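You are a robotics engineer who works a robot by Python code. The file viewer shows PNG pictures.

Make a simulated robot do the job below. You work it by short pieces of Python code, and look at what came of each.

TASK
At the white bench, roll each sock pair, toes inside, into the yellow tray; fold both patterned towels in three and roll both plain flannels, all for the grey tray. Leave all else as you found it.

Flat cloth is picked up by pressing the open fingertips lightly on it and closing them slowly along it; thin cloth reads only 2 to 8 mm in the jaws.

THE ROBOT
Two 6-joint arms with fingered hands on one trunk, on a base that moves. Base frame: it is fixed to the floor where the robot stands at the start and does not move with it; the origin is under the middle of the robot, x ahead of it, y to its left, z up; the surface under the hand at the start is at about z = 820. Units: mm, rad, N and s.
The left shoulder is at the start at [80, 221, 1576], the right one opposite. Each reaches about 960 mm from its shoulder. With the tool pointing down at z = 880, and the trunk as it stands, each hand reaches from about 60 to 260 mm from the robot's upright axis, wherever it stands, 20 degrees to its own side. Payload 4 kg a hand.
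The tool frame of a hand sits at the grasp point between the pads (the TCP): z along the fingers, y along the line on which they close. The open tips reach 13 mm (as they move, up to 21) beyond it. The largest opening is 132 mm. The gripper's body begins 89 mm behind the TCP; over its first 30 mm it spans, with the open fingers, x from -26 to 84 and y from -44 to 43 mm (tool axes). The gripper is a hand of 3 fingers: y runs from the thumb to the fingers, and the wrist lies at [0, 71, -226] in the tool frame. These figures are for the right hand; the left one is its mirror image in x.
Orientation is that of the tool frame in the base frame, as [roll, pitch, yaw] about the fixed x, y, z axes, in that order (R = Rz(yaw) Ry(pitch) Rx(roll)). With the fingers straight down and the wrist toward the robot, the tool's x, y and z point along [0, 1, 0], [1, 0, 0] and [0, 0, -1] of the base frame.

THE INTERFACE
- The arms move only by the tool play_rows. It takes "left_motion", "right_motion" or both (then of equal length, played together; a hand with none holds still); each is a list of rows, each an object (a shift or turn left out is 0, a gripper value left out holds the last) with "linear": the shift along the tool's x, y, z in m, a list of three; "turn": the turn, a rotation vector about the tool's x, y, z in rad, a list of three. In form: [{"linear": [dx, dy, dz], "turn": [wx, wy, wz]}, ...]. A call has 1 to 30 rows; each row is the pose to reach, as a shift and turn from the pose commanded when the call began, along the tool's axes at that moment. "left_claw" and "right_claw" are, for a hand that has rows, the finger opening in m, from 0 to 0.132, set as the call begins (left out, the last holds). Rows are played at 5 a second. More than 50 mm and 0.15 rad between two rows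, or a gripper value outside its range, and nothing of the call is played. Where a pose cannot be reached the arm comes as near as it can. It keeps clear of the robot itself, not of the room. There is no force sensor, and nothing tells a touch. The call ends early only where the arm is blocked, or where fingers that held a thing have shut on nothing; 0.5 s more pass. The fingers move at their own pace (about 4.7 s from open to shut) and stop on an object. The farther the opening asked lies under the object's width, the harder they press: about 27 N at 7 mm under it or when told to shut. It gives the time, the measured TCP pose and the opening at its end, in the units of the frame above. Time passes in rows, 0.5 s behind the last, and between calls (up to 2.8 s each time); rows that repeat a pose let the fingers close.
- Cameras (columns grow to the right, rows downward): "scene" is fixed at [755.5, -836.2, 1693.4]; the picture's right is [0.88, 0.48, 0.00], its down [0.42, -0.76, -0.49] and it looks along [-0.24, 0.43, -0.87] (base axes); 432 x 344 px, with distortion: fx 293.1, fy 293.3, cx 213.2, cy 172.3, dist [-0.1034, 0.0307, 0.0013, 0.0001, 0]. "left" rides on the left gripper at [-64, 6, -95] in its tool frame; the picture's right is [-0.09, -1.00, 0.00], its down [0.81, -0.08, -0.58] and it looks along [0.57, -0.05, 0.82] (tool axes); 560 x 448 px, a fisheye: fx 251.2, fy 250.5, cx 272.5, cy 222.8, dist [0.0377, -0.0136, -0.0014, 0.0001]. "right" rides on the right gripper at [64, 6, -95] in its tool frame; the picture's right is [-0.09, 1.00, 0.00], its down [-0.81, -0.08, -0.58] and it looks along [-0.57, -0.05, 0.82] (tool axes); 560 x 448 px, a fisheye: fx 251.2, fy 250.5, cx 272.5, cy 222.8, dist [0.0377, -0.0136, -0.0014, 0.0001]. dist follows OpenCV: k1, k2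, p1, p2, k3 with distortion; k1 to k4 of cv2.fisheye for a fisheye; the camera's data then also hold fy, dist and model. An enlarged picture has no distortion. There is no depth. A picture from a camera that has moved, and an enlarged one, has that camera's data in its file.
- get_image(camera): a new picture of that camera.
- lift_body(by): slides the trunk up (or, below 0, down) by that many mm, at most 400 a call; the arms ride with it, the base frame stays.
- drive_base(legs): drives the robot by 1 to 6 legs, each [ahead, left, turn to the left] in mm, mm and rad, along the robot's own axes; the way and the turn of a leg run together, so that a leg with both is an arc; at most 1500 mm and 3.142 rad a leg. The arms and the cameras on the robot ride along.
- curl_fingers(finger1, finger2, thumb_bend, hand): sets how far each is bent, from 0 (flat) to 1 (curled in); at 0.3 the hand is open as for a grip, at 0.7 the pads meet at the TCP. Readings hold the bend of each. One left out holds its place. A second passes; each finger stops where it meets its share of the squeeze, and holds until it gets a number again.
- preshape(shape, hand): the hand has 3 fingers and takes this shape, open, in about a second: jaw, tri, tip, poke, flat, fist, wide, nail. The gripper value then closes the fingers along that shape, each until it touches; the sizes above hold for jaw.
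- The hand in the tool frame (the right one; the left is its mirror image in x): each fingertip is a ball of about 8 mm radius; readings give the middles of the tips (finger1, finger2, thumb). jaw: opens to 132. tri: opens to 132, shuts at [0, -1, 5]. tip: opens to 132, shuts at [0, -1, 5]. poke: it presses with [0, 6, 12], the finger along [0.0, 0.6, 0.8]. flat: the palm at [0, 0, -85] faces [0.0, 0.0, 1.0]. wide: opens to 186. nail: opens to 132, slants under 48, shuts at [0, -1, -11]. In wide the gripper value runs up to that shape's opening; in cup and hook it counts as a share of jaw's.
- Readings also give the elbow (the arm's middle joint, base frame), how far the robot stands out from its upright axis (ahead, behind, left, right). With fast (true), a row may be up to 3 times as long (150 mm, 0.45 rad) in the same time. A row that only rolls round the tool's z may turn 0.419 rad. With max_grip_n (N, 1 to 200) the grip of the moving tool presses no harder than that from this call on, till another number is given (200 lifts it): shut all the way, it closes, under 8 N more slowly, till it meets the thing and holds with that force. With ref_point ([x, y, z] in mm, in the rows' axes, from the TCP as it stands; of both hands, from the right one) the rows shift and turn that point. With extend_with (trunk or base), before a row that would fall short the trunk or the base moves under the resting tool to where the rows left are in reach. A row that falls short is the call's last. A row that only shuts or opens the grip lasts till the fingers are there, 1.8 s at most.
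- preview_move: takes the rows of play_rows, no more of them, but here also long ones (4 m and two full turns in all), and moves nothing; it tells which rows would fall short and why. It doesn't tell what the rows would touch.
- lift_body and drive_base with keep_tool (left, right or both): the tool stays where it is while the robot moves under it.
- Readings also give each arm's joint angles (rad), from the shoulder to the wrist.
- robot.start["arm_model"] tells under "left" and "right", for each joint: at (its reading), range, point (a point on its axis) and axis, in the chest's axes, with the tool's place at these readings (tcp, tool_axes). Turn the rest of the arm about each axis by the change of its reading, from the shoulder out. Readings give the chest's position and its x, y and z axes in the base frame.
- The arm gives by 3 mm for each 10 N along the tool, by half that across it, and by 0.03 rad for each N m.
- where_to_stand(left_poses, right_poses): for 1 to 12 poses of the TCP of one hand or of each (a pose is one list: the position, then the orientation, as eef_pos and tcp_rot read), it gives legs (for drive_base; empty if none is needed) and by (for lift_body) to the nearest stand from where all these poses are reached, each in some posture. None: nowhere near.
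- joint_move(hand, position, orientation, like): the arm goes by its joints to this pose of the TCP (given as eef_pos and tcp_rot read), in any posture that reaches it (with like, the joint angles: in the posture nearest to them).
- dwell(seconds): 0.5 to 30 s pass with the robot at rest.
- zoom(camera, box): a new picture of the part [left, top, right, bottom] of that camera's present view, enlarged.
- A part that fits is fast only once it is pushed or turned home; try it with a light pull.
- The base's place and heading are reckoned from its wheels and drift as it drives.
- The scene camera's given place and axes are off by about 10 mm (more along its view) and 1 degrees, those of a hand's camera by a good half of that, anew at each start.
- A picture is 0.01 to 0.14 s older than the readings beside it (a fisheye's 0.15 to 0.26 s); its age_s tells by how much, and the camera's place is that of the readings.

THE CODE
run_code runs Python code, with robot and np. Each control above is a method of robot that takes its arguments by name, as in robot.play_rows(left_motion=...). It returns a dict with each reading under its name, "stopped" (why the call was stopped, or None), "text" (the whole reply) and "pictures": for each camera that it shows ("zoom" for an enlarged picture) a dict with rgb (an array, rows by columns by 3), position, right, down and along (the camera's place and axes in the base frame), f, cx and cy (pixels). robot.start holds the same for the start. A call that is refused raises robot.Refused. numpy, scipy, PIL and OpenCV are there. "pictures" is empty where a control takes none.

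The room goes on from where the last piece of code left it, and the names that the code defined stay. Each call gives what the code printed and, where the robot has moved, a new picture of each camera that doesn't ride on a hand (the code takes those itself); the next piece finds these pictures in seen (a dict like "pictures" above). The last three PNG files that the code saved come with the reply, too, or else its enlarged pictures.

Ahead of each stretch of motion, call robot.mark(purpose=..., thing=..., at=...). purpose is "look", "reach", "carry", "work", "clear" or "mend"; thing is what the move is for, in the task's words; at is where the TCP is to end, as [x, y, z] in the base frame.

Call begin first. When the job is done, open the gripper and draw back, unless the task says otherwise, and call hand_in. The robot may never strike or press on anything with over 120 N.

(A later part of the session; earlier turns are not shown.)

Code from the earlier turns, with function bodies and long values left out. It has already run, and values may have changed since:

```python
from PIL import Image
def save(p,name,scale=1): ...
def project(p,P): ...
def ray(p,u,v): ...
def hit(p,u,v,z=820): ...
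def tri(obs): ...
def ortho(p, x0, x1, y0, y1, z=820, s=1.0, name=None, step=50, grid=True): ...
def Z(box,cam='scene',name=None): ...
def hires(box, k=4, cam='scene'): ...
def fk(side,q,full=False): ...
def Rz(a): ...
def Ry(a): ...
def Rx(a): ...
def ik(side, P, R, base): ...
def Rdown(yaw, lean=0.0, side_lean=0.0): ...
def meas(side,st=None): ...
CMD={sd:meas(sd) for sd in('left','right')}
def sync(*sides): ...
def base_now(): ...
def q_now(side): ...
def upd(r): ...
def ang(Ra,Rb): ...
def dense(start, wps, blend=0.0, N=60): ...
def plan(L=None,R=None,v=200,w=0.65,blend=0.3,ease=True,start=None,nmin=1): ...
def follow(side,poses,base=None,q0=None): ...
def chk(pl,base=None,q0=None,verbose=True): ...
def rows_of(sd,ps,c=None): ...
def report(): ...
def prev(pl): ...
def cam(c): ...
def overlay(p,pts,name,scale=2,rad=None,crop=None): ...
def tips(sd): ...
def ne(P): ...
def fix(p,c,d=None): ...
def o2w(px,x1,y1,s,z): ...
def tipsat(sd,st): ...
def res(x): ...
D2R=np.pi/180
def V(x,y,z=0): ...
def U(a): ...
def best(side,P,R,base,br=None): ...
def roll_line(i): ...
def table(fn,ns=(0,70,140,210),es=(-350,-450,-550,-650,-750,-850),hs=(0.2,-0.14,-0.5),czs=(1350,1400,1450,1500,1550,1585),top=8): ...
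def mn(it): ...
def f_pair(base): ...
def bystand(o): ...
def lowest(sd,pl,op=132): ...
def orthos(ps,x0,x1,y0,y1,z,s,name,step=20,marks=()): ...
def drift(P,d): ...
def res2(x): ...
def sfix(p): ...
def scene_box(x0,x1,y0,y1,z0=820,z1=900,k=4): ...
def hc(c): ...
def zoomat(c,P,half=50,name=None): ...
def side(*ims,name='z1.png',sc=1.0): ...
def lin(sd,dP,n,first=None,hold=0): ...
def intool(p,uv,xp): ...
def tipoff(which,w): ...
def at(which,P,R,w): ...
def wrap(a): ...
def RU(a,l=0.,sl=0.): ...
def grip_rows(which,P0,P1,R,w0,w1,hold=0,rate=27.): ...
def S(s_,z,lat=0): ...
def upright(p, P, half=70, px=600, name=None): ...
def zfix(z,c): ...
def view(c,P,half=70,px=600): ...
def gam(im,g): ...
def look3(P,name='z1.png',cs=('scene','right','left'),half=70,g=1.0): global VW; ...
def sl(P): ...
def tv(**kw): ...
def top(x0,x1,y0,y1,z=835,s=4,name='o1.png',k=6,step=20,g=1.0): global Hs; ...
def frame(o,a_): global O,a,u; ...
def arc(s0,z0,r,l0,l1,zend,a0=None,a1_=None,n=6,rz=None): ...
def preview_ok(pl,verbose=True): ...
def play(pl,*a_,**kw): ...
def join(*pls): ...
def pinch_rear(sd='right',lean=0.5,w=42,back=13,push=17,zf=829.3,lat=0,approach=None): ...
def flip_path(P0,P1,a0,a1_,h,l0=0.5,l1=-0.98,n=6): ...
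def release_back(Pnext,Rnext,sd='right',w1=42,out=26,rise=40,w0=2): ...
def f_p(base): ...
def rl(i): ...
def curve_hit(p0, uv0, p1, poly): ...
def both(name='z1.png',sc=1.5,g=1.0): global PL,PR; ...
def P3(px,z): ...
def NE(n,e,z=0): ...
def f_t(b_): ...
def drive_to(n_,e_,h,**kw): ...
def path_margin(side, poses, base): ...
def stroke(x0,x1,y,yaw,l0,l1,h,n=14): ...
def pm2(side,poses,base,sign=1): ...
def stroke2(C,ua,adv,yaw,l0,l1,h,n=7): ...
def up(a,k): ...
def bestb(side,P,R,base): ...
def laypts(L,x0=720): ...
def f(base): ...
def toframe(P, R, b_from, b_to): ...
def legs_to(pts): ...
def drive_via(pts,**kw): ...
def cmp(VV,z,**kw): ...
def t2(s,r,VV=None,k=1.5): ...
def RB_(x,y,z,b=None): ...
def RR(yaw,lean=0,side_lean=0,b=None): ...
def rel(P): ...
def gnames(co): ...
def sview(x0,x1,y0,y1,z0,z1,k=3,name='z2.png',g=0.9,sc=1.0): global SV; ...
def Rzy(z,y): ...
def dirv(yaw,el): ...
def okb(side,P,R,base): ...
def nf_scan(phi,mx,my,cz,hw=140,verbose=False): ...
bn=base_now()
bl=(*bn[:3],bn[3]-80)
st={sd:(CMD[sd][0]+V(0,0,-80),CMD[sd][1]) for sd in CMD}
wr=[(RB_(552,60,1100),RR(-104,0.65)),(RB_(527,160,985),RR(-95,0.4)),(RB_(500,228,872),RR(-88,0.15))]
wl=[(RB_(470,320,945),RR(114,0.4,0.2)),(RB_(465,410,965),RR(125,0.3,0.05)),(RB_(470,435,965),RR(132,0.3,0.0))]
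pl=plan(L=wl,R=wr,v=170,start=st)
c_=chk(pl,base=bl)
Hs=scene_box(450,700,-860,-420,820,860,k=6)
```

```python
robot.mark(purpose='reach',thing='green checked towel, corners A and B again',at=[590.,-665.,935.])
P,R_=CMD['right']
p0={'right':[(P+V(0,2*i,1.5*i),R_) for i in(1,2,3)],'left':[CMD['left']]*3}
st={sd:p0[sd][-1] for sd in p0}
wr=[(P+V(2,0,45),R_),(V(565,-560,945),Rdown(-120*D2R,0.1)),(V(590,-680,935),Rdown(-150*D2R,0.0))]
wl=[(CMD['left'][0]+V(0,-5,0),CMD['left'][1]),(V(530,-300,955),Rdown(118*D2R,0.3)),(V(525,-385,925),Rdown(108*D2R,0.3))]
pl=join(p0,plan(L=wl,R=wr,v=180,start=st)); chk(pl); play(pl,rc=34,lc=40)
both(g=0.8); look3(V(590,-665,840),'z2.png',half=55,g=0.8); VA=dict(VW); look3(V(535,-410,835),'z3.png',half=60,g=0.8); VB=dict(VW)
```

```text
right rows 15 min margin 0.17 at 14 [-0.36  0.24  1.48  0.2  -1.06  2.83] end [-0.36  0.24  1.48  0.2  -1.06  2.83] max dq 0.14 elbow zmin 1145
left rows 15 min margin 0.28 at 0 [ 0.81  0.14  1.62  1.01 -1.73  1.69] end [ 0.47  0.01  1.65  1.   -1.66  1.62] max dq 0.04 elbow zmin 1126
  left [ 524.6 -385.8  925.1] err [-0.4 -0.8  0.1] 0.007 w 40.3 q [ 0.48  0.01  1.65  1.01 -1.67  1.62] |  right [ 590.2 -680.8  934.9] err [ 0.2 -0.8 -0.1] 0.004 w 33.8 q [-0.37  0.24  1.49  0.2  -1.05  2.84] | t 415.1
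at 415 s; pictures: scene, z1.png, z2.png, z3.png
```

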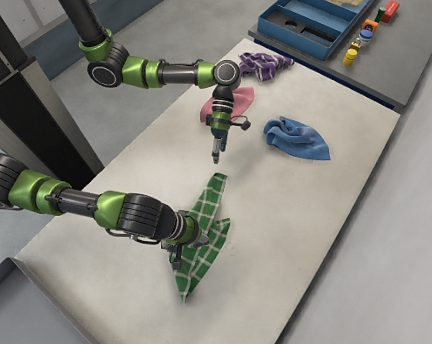

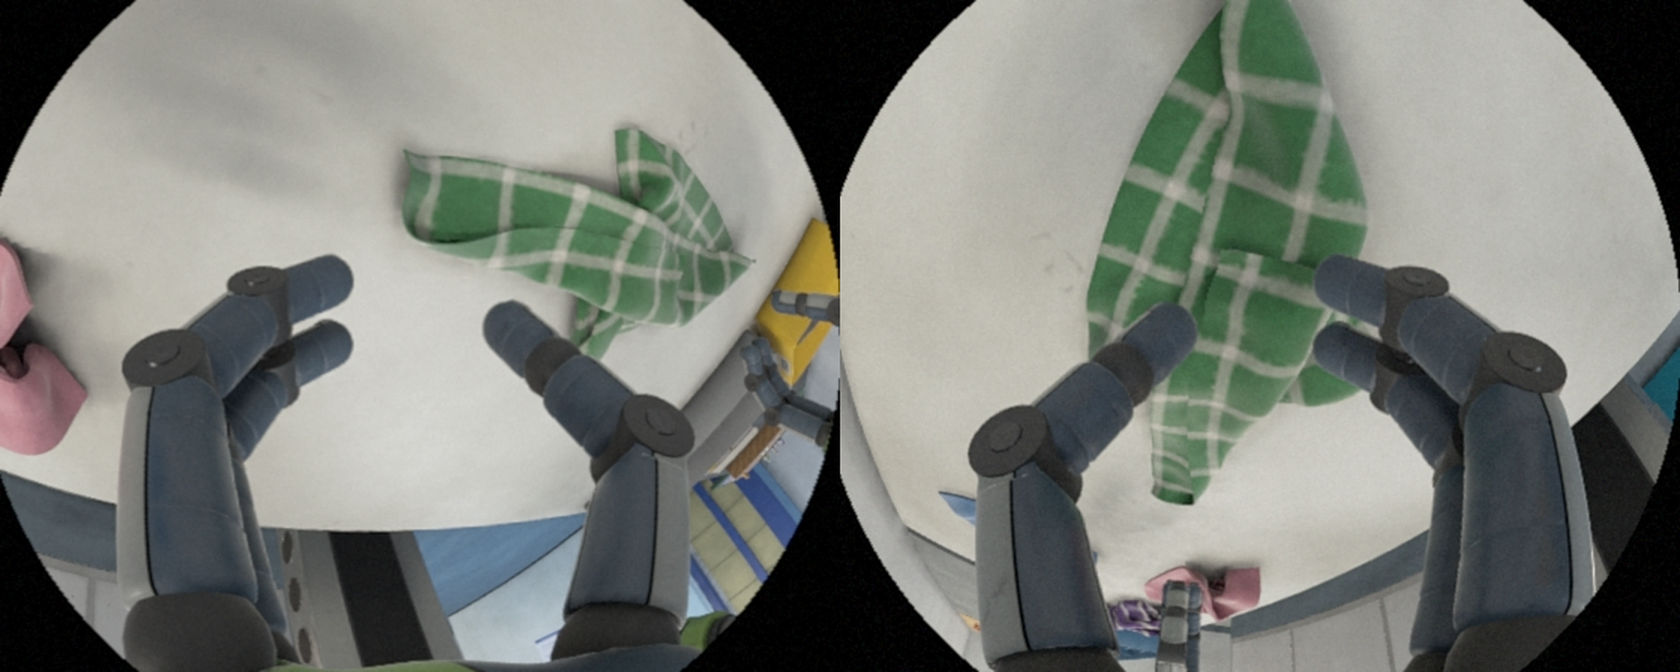

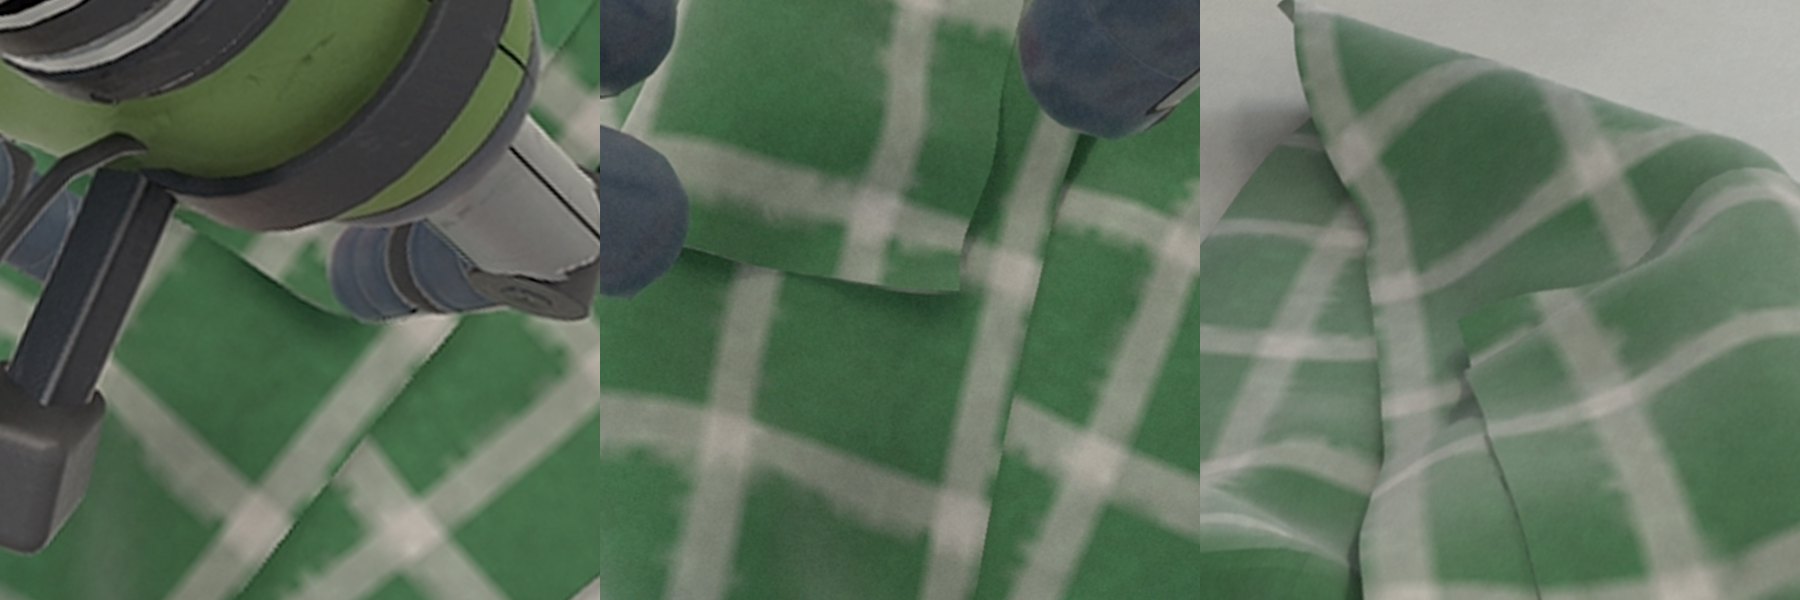

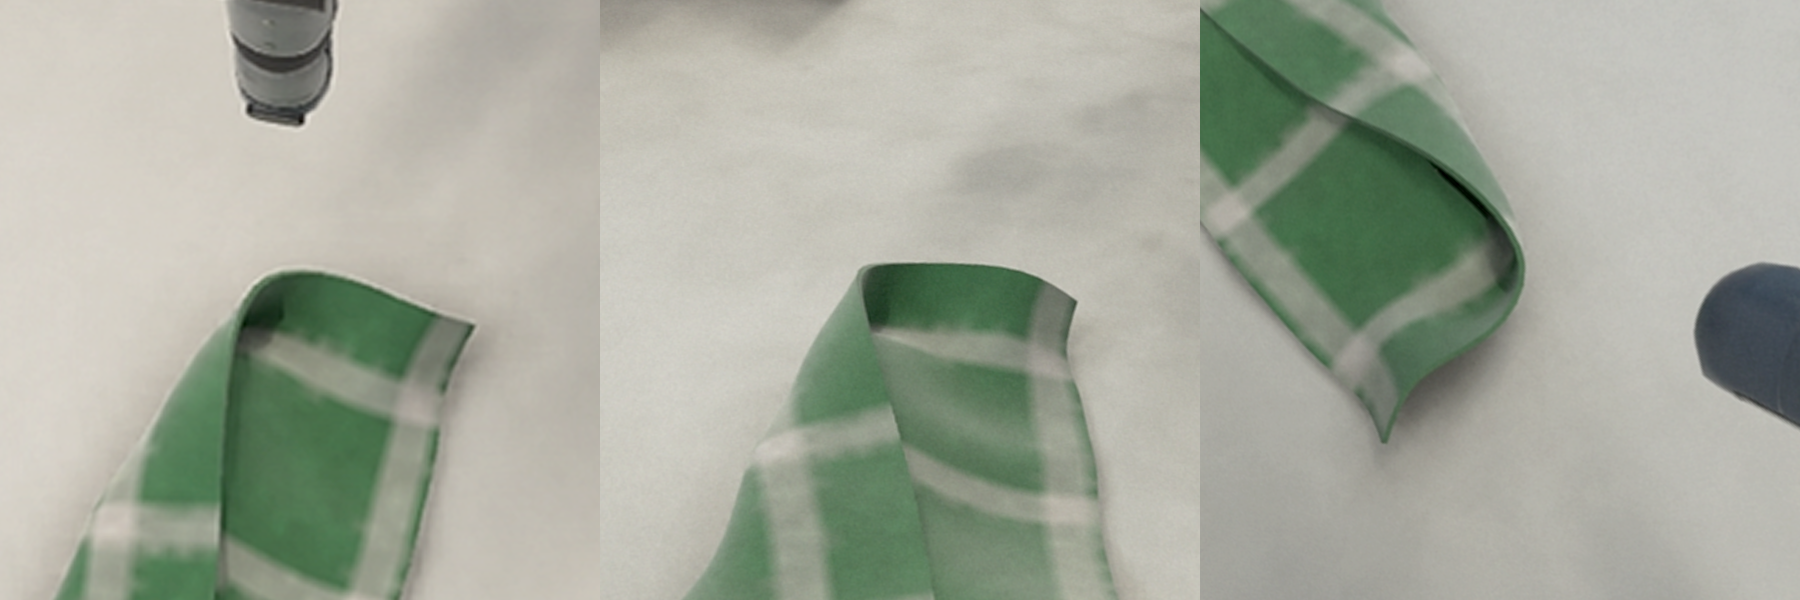

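```python
Bc=cmp(VB,845,scene=(475,324),right=(1077,302),left=(1385,443))
Bw=cmp(VB,845,scene=(350,280),right=(975,265),left=(1480,343))
def t3(VV,**kw):
    X,e=tri([(VV[c],uv[0]%600,uv[1]) for c,uv in kw.items()]); return X.round(1),np.round(e,1)
print('base of wall',t3(VB,scene=(410,400),right=(1050,355),left=(1355,360)))
for nm,r,l in(('A',(959,291),(1459,320)),('A cross',(872,215),(1570,315)),('A edge7',(965,235),(1468,365)),('cross6',(915,5),(1615,405)),('edge6',(1015,20),(1487,432)),('low1',(1005,265),(1410,400)),('low2',(958,525),(1395,285)),('low3',(725,435),(1595,175)),('third',(1095,465),(1350,235)),('FR',(0,0),(0,0)))[:-1]:
    print(nm,t3(VA,right=r,left=l))
```

```text
scene [ 570.6 -403.   845. ]
   right [ 572.1 -419.8  845. ]
   left [ 567.7 -389.4  845. ]
   hands [ 567.8 -394.2  830.5] [0.6 0.6]
   all [ 567.6 -394.8  830.3] [0.9 0.9 0.6]
   scene [ 544.3 -406.1  845. ]
   right [ 550.3 -410.2  845. ]
   left [ 544.4 -399.2  845. ]
   hands [ 545.9 -400.7  840.2] [2.4 2.4]
   all [ 544.9 -402.   839.8] [2.5 3.6 1.6]
base of wall (array([ 565.2, -414.7,  828.4]), array([2.3, 1.6, 1. ]))
A (array([ 598.2, -658.8,  838.7]), array([1.2, 1.2]))
A cross (array([ 578.1, -652.5,  843.4]), array([1.2, 1.2]))
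A edge7 (array([ 595.3, -646.5,  836.3]), array([0.7, 0.7]))
cross6 (array([ 570. , -610.1,  849.9]), array([0.9, 0.9]))
edge6 (array([ 589.3, -604.6,  847.9]), array([0.4, 0.4]))
low1 (array([ 604.9, -646.3,  829.1]), array([0.1, 0.1]))
low2 (array([ 613.5, -696.8,  826.3]), array([0.9, 0.9]))
low3 (array([ 573.4, -701.8,  849. ]), array([0.4, 0.4]))
third (array([ 626. , -682.8,  844.4]), array([6.5, 6.5]))
at 415 s; pictures: none, as the robot has not moved
```

```python
b=base_now()
for y in(-135,-140,-145,-150,-155):
    print(y,[(l,round(float(bestb('right',V(585,-650,850),Rdown(y*D2R,l),b)),2)) for l in(0,-0.2,-0.35,-0.5)])
pR=zfix(zoomat('right',V(590,-650,838),70),'right')
orthos([pR],540,640,-700,-590,z=838,s=8,name='o1.png',step=10)
```

```text
-135 [(0, 0.54), (-0.2, 0.42), (-0.35, 0.36), (-0.5, 0.06)]
-140 [(0, 0.42), (-0.2, 0.31), (-0.35, 0.26), (-0.5, -1.0)]
-145 [(0, 0.29), (-0.2, 0.21), (-0.35, 0.17), (-0.5, -1.0)]
-150 [(0, 0.16), (-0.2, 0.09), (-0.35, 0.07), (-0.5, -1.0)]
-155 [(0, 0.01), (-0.2, -0.02), (-0.35, -0.03), (-0.5, -1.0)]
at 415 s; pictures: o1.png
```

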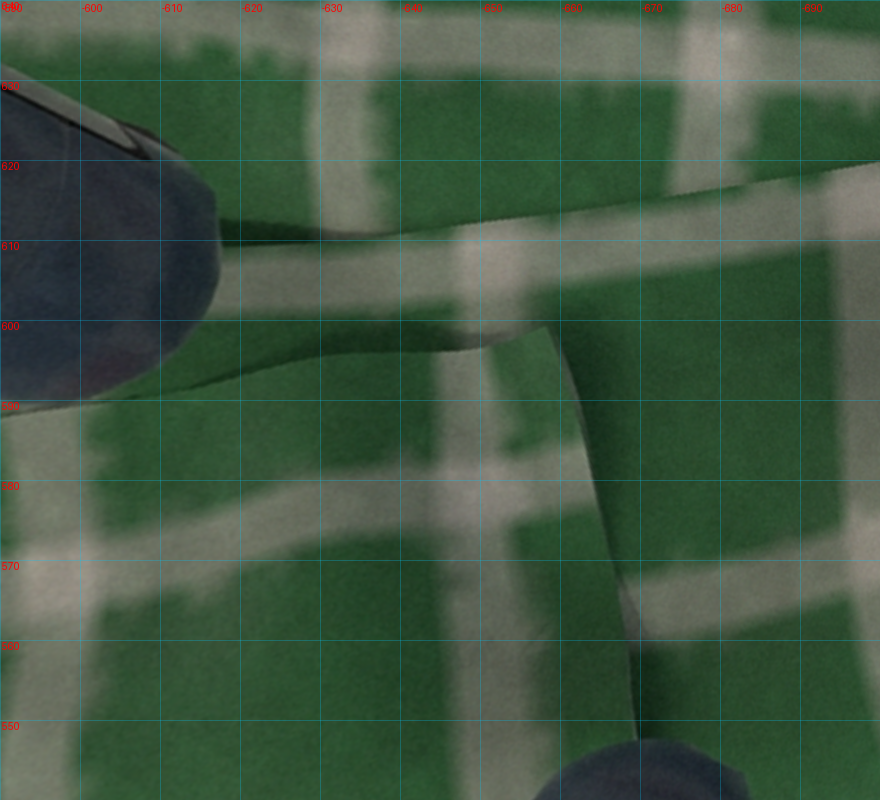

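```python
RBl=Rdown(105*D2R,0.1); CB=V(553.5,-410,835.8)
RAr=Rdown(-142*D2R,-0.36); T0=V(607.5,-640.5,833.5); T1=V(588.5,-641,846)
robot.mark(purpose='reach',thing='green checked towel, corners A and B again',at=[float(v) for v in CB])
pl=plan(L=[(CB+V(-2,3,35),RBl),(CB,RBl)],R=[at('t',T0+V(3,0,35),RAr,64),at('t',T0,RAr,64)],v=110); chk(pl)
play(pl,lc=30,rc=64); print(tips('right').round(1),tips('left').round(1))
v1=view('left',CB,40); v2=view('right',T0+V(-12,-5,5),45); v3=view('left',T0+V(-12,-5,5),45); side(*[gam(v['rgb'],0.8) for v in(v1,v2,v3)],name='z2.png')
```

```text
left rows 8 min margin 0.35 at 0 [ 0.46  0.02  1.64  0.99 -1.65  1.62] end [ 0.29  0.11  1.34  0.8  -1.43  1.54] max dq 0.07 elbow zmin 1126
right rows 8 min margin 0.17 at 0 [-0.37  0.25  1.46  0.2  -1.06  2.83] end [-0.44  0.52  0.85  0.12 -1.05  2.77] max dq 0.16 elbow zmin 1147
  left [ 552.6 -410.4  837.1] err [-0.9 -0.4  1.3] 0.003 w 28.3 q [ 0.3   0.11  1.35  0.81 -1.44  1.54] |  right [ 579.5 -663.7  852.2] err [ 0.6 -0.8  0.2] 0.005 w 63.6 q [-0.45  0.52  0.86  0.12 -1.05  2.78] | t 417.2
[[ 556.2 -697.1  862.1]
 [ 542.1 -678.4  860.7]
 [ 609.  -640.7  834.6]] [[ 559.5 -386.7  829.3]
 [ 535.  -393.   829.8]
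 [ 558.2 -434.   835.9]]
at 417 s; pictures: scene, z2.png
```

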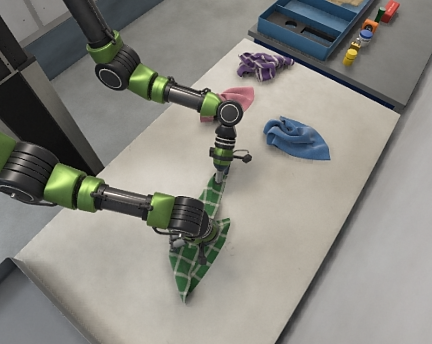

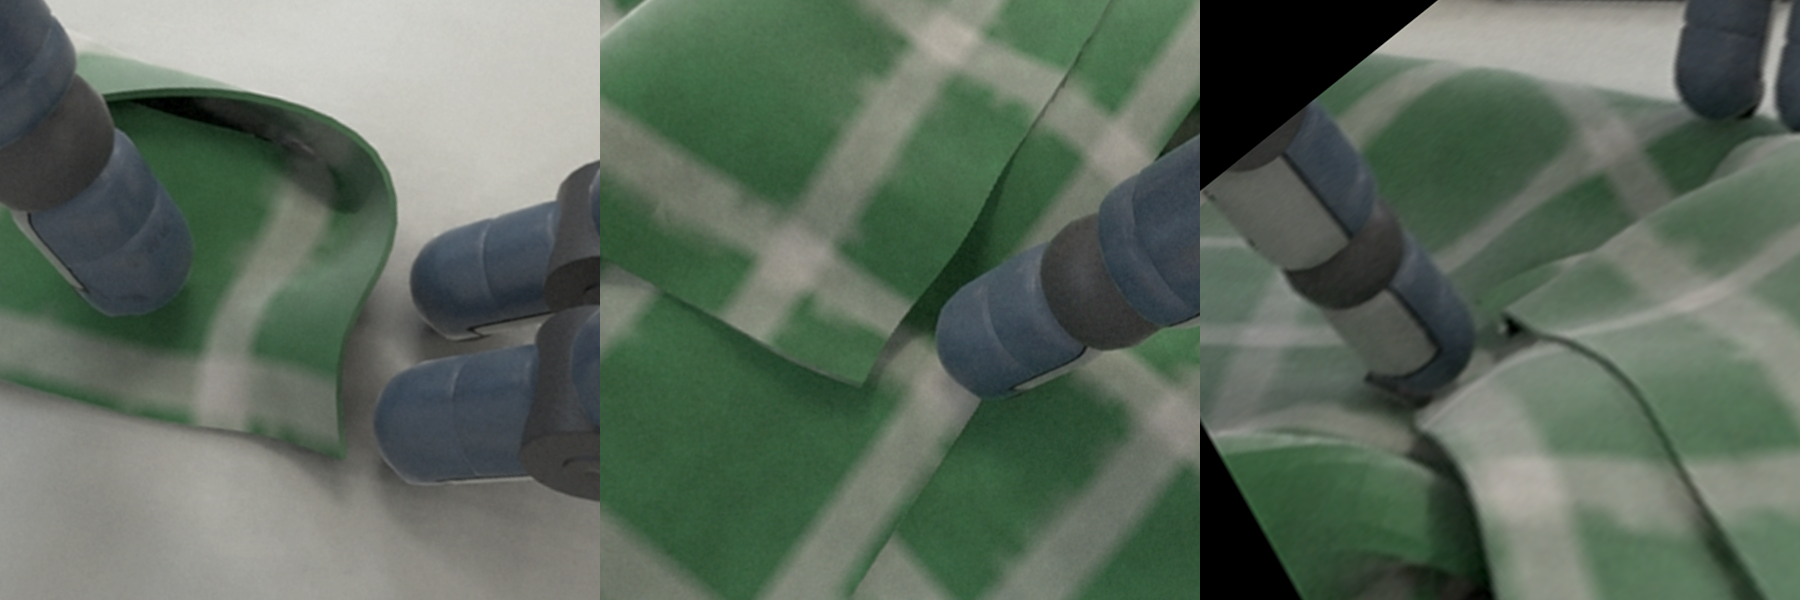

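```python
robot.mark(purpose='work',thing='green checked towel: pinch corners A and B as single layers',at=[float(v) for v in CB])
Ts=[T0+V(-4,0,-1.5),T0+V(-8.5,0,0),T0+V(-12,0,3.5),T0+V(-15,0,7),T0+V(-18,0,10.5),T1+V(-1,0,0)]
n_=14; rows=[at('t',Ts[min(i,len(Ts)-1)],RAr,max(0,64-5.4*(i+1))) for i in range(n_)]
lrows=[(CB+U(-75*D2R)*min(3,0.7*i)+V(0,0,0.5),RBl) for i in range(n_)]
play({'right':rows,'left':lrows},lc=0,rc=0)
v1=view('left',CB,40); v2=view('right',T1+V(-6,-5,3),40); v3=view('left',T1+V(-6,-5,3),45); side(*[gam(v['rgb'],0.8) for v in(v1,v2,v3)],name='z2.png')
```

```text
left [ 553.4 -413.6  836.4] err [-0.9 -0.7  0.1] 0.006 w 0.0 q [ 0.29  0.11  1.35  0.81 -1.43  1.55] |  right [ 583.  -645.7  853.2] err [ 0.5 -0.8 -0. ] 0.004 w 0.0 q [-0.48  0.55  0.8   0.11 -1.03  2.8 ] | t 420.6
at 421 s; pictures: scene, z2.png
```

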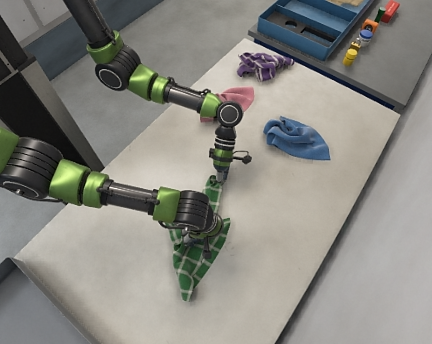

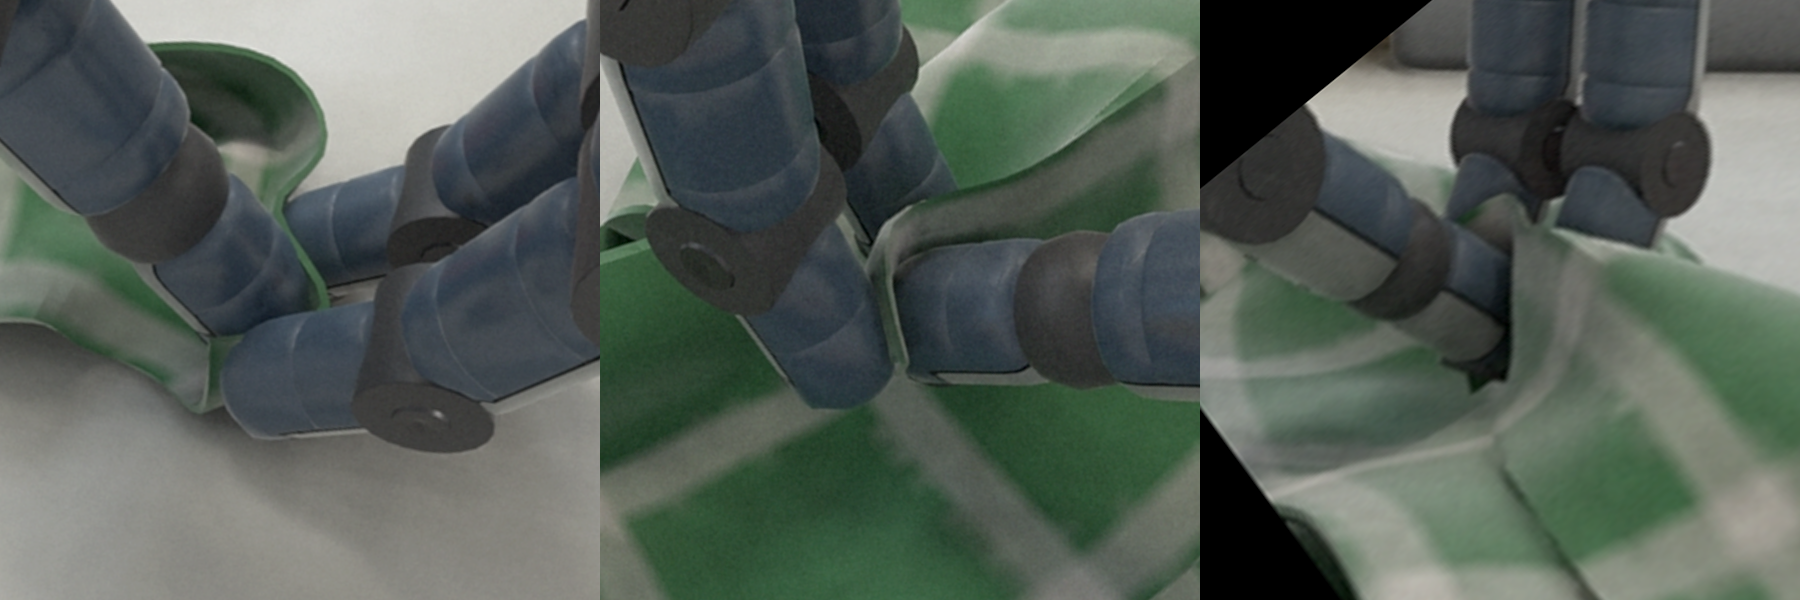

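```python
look3(V(590,-645,845),'z1.png',half=75,g=0.8); both('z2.png',g=0.8)
```

```text
at 421 s; pictures: z1.png, z2.png
```

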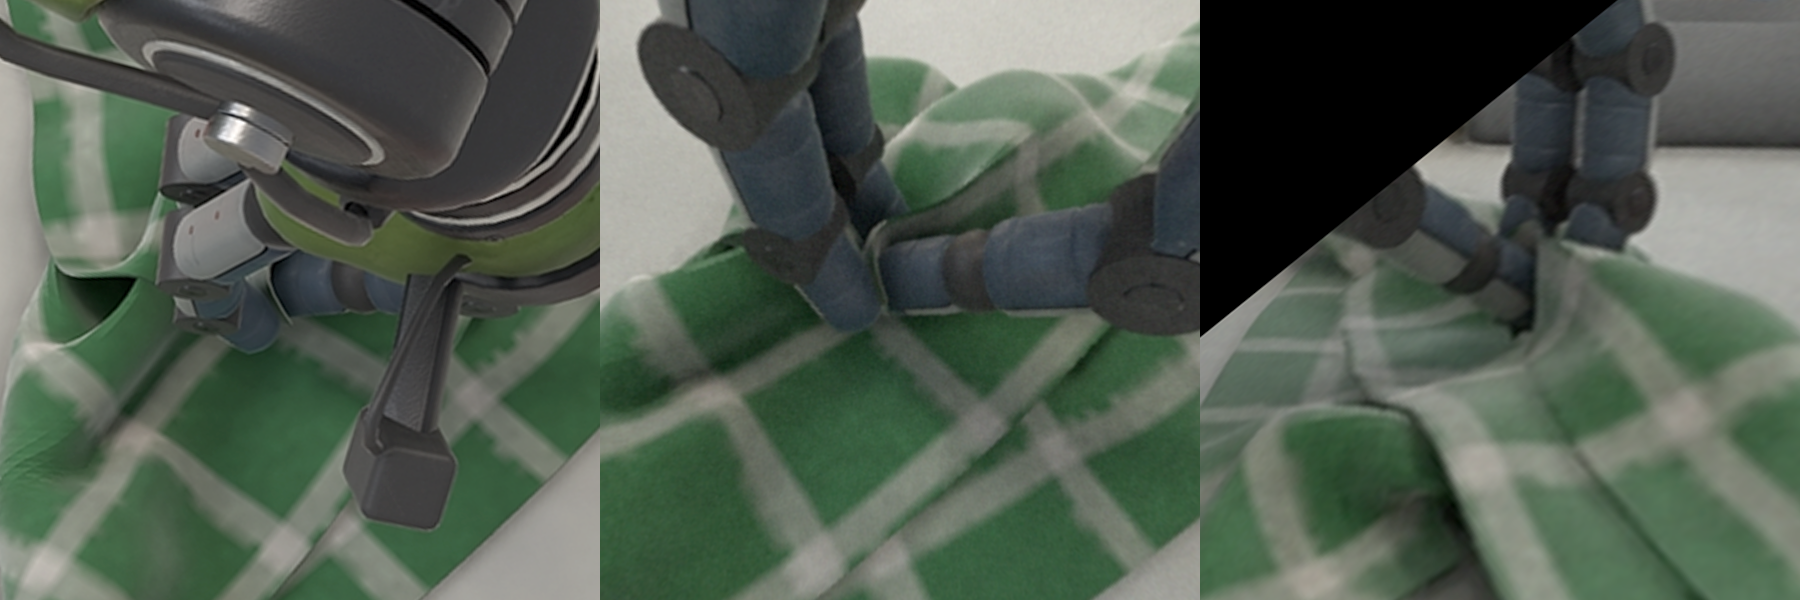

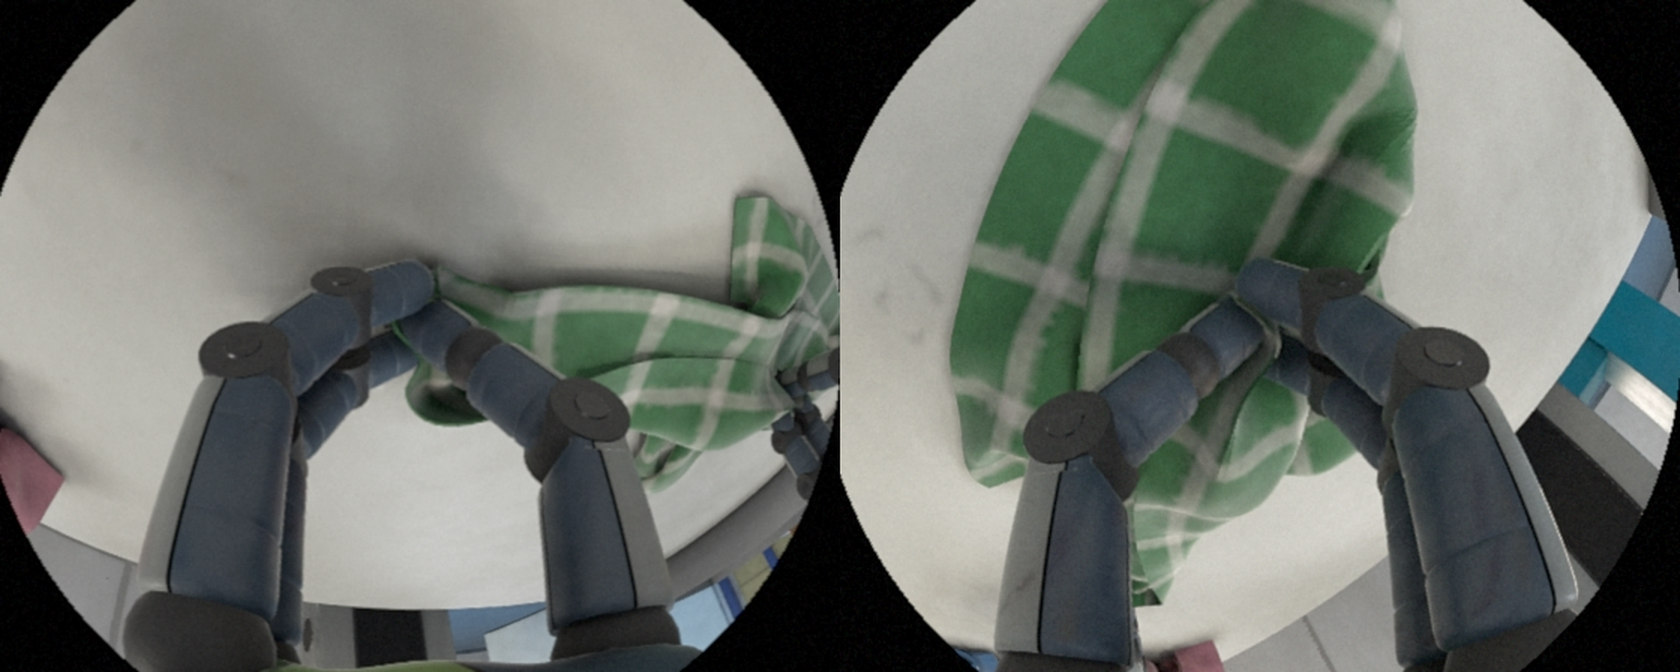

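```python
print(rel(CMD['left'][0]),rel(CMD['right'][0]))
wl=[(RB_(530,225,930),RR(125,0.15))]; wr=[(RB_(565,-22,940),RR(-138,-0.05))]
robot.mark(purpose='work',thing='green checked towel: lift it by two corners so it hangs open',at=[float(v) for v in RB_(640,0,1290)])
play(plan(L=wl,R=wr,v=150))
both(g=0.8); look3(meas('right')[0]+V(0,10,-50),'z2.png',half=95,g=0.8)
```

```text
[513.71714347 251.15344447 836.3       ] [567.44937317  23.68166244 853.20586669]
  left [ 567.3 -441.3  929.8] err [-0.3 -0.6 -0.2] 0.004 w 0.0 q [ 0.23  0.04  1.69  0.78 -1.4   1.95] |  right [ 575.1 -690.9  940.8] err [ 0.1 -0.8  0.8] 0.003 w 0.0 q [-0.35  0.23  1.53  0.25 -1.16  2.73] | t 422.4
at 425 s; pictures: scene, z1.png, z2.png
```

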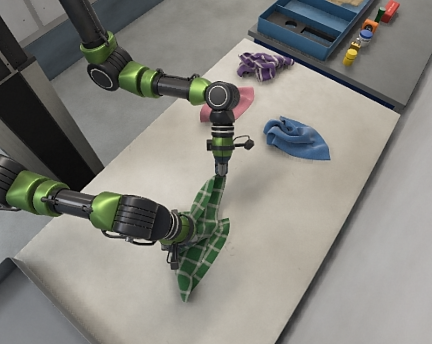

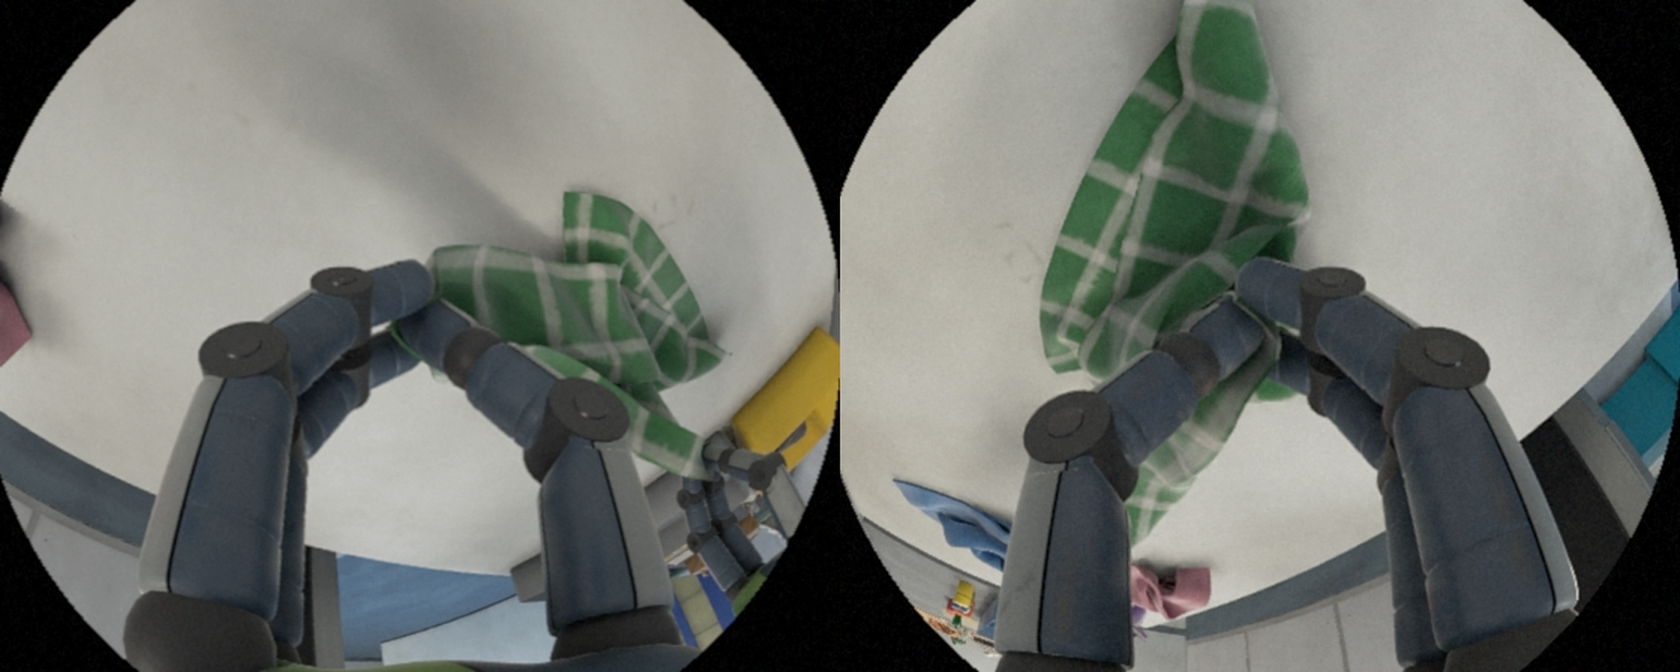

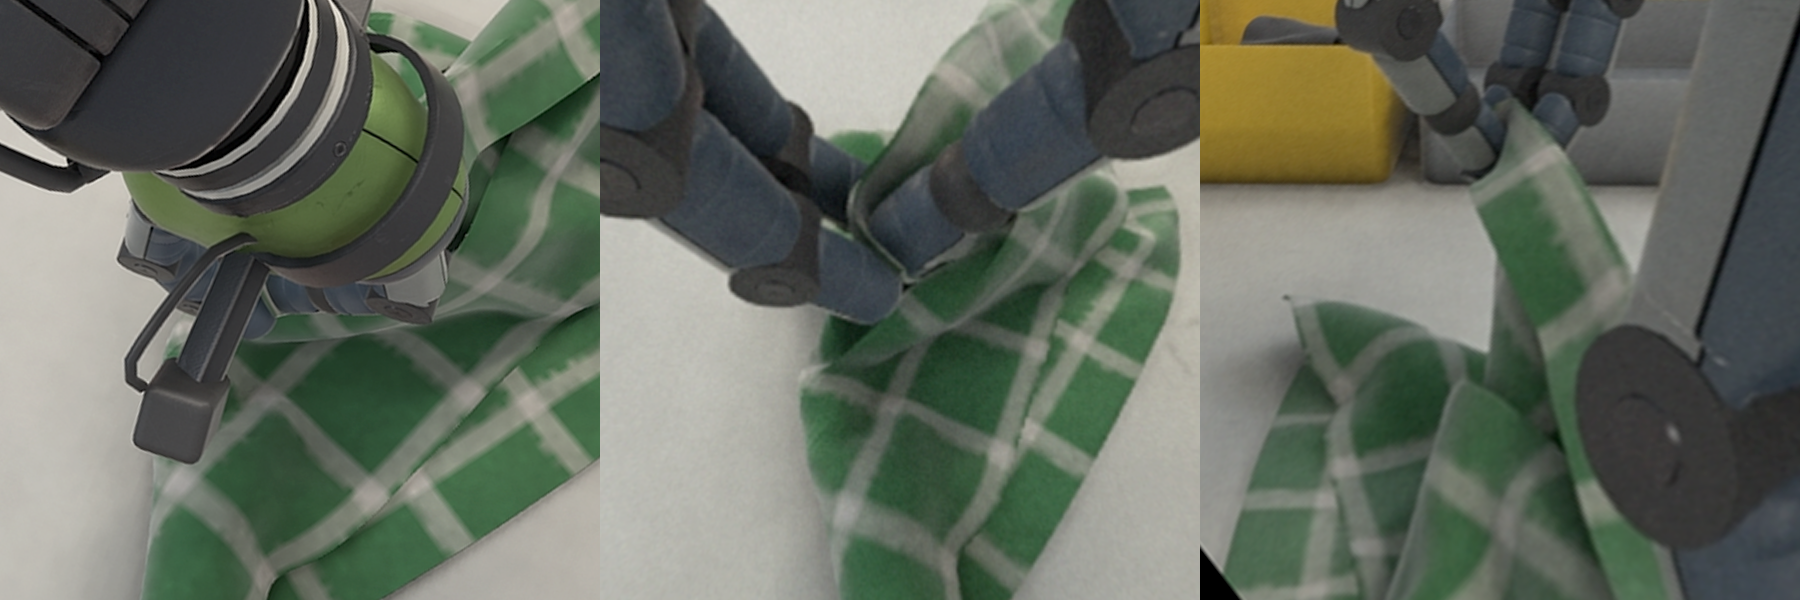

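```python
wl=[(RB_(570,185,1080),RR(140,0.4)),(RB_(640,134,1300),RR(143,0.7))]; wr=[(RB_(585,-72,1080),RR(-140,0.35)),(RB_(640,-134,1300),RR(-143,0.7))]
pl=plan(L=wl,R=wr,v=200); chk(pl); play(pl)
both(g=0.8); sview(550,800,-880,-440,820,1300,k=2,sc=1.3)
```

```text
left rows 13 min margin 0.26 at 12 [ 0.08  0.38  2.16  0.75 -1.29  2.74] end [ 0.08  0.38  2.16  0.75 -1.29  2.74] max dq 0.10 elbow zmin 1127
right rows 13 min margin 0.27 at 12 [ 0.09  0.38  2.15  0.75 -1.29  2.74] end [ 0.09  0.38  2.15  0.75 -1.29  2.74] max dq 0.11 elbow zmin 1133
  left [ 667.1 -543.3 1299.6] err [ 0.3  0.  -0.4] 0.007 w 0.0 q [ 0.09  0.38  2.17  0.75 -1.3   2.74] |  right [ 636.3 -809.7 1300.6] err [-0.8 -0.   0.6] 0.004 w 0.0 q [ 0.08  0.38  2.17  0.74 -1.3   2.74] | t 432.4
(569, 607, 3)
at 434 s; pictures: scene, z1.png, z2.png
```

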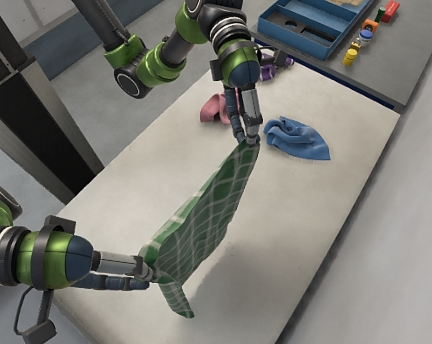

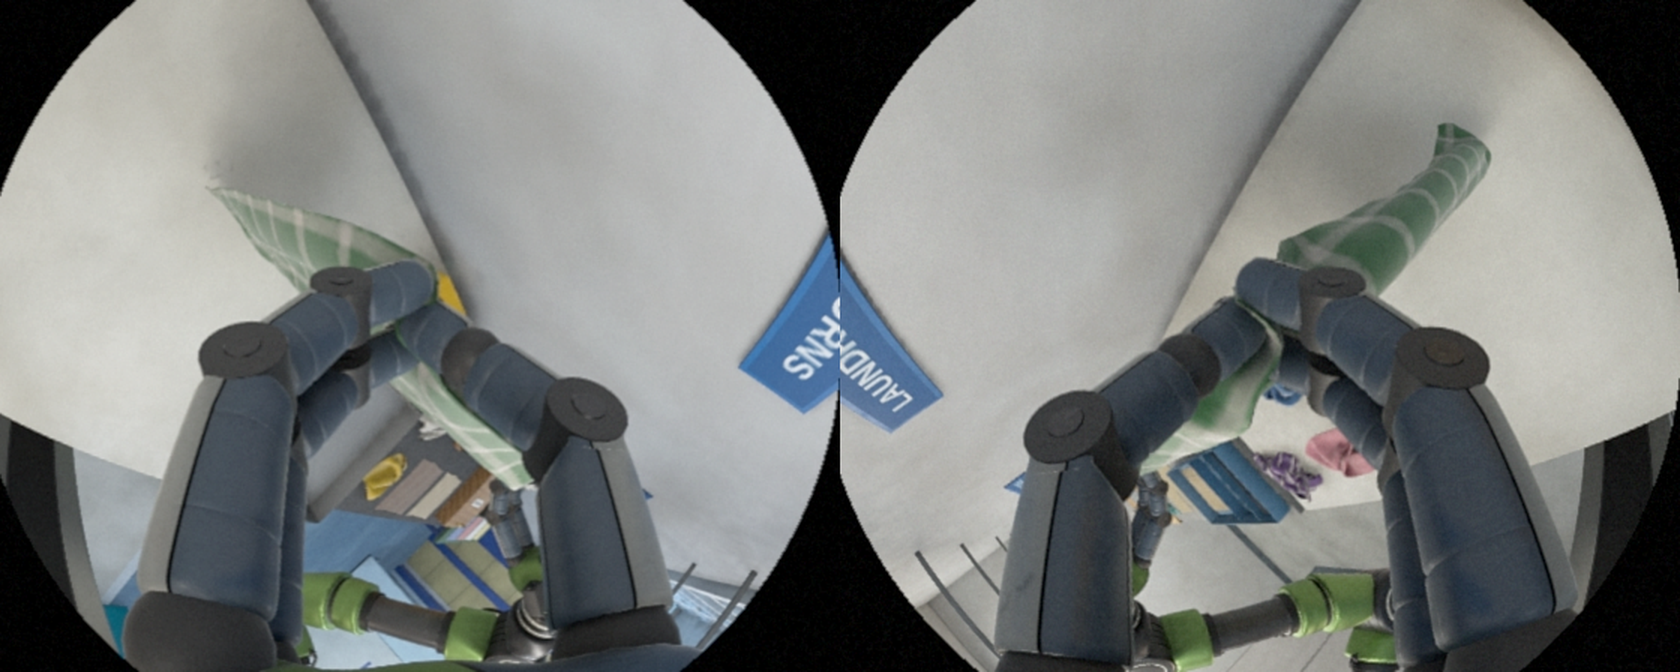

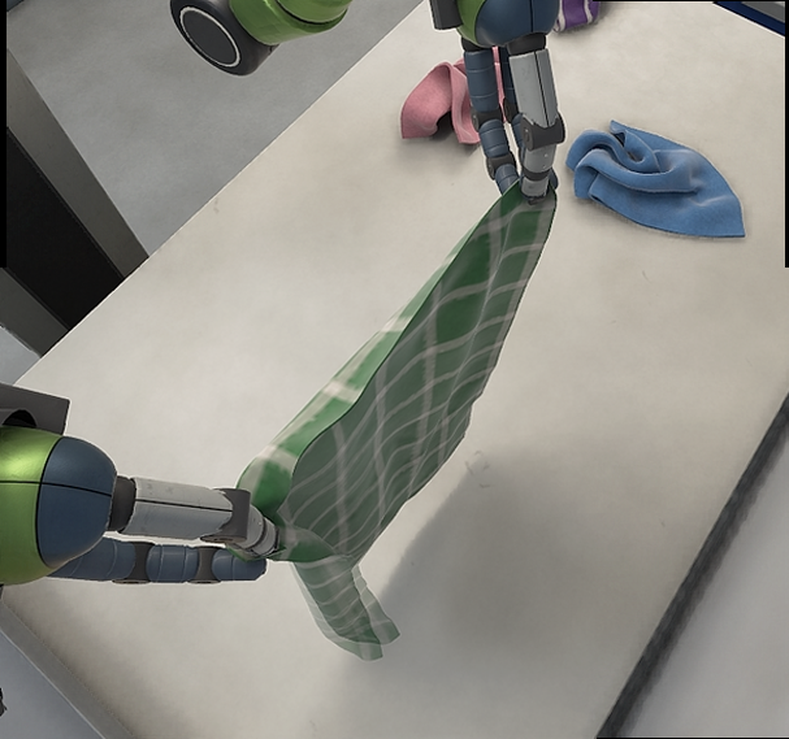

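```python
Pr=meas('right')[0]
v1=view('scene',Pr+V(0,30,-20),75); v2=view('right',Pr+V(0,10,-25),70); v3=view('left',Pr+V(0,20,-25),80); side(*[gam(v['rgb'],0.8) for v in(v1,v2,v3)],name='z1.png')
sview(580,760,-860,-500,860,1300,k=3,sc=1.2)
```

```text
(765, 727, 3)
at 442 s; pictures: z1.png, z2.png
```

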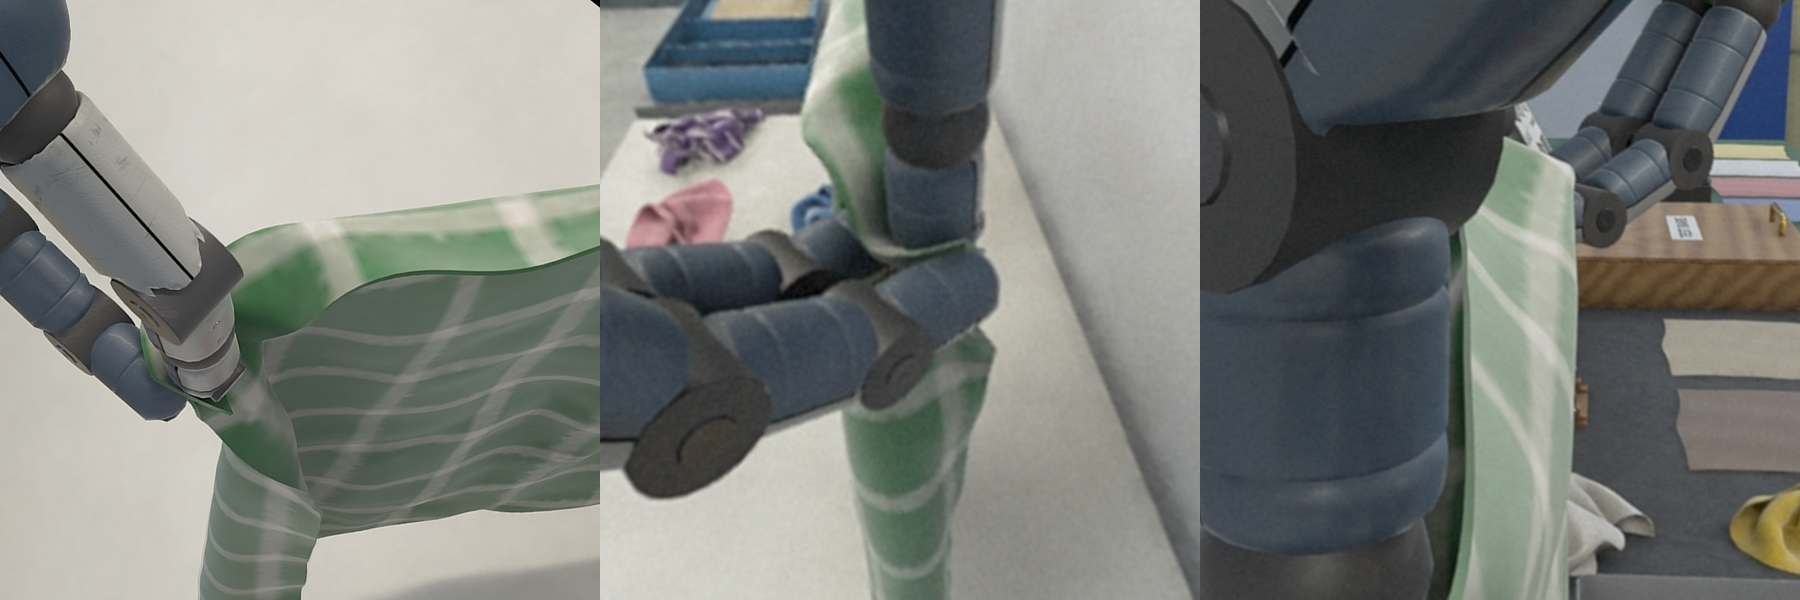

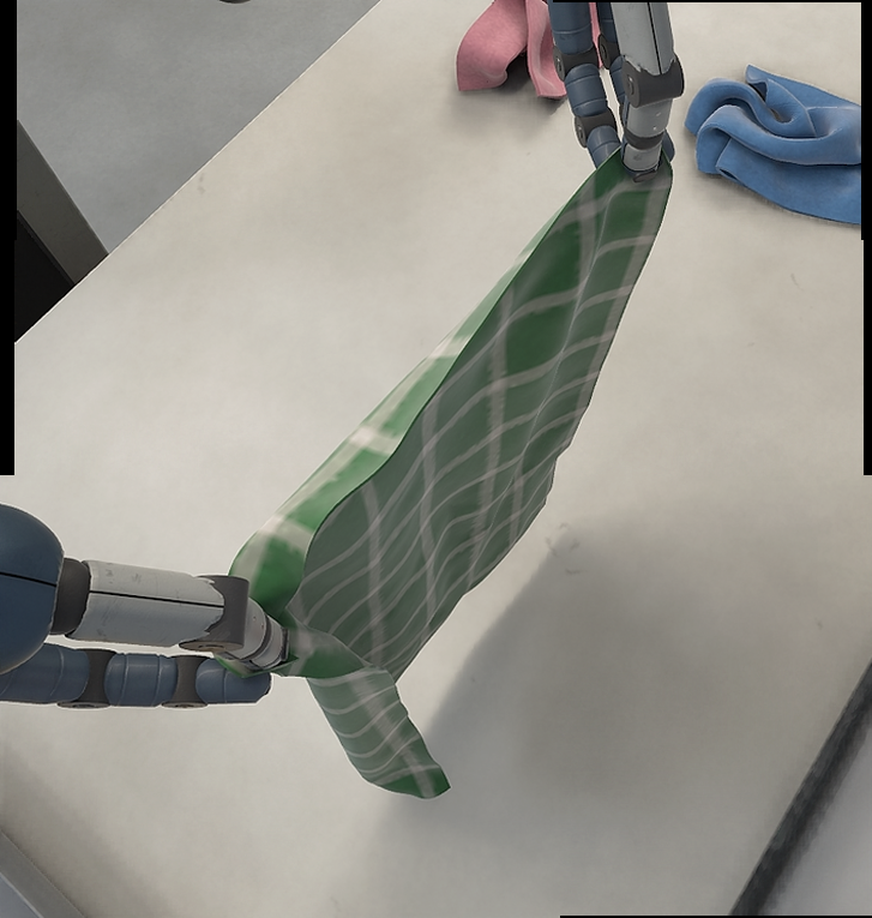

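```python
pl=plan(L=[(RB_(650,141,1285),RR(143,0.7))],R=[(RB_(650,-141,1285),RR(-153,0.6))],v=100); chk(pl); play(pl)
sview(580,760,-860,-500,860,1300,k=3,sc=1.2)
```

```text
left rows 4 min margin 0.27 at 0 [ 0.09  0.38  2.15  0.75 -1.29  2.73] end [ 0.1   0.37  2.11  0.78 -1.26  2.69] max dq 0.02 elbow zmin 1165
right rows 4 min margin 0.13 at 3 [ 0.01  0.4   2.15  0.48 -1.31  2.87] end [ 0.01  0.4   2.15  0.48 -1.31  2.87] max dq 0.10 elbow zmin 1167
  left [ 677.2 -537.4 1284.3] err [-0.3  0.1 -0.7] 0.007 w 0.0 q [ 0.1   0.37  2.12  0.78 -1.26  2.7 ] |  right [ 644.9 -816.9 1285.4] err [-1.4  0.8  0.4] 0.007 w 0.0 q [ 0.    0.39  2.17  0.48 -1.32  2.87] | t 446.5
(765, 727, 3)
at 448 s; pictures: scene, z2.png
```

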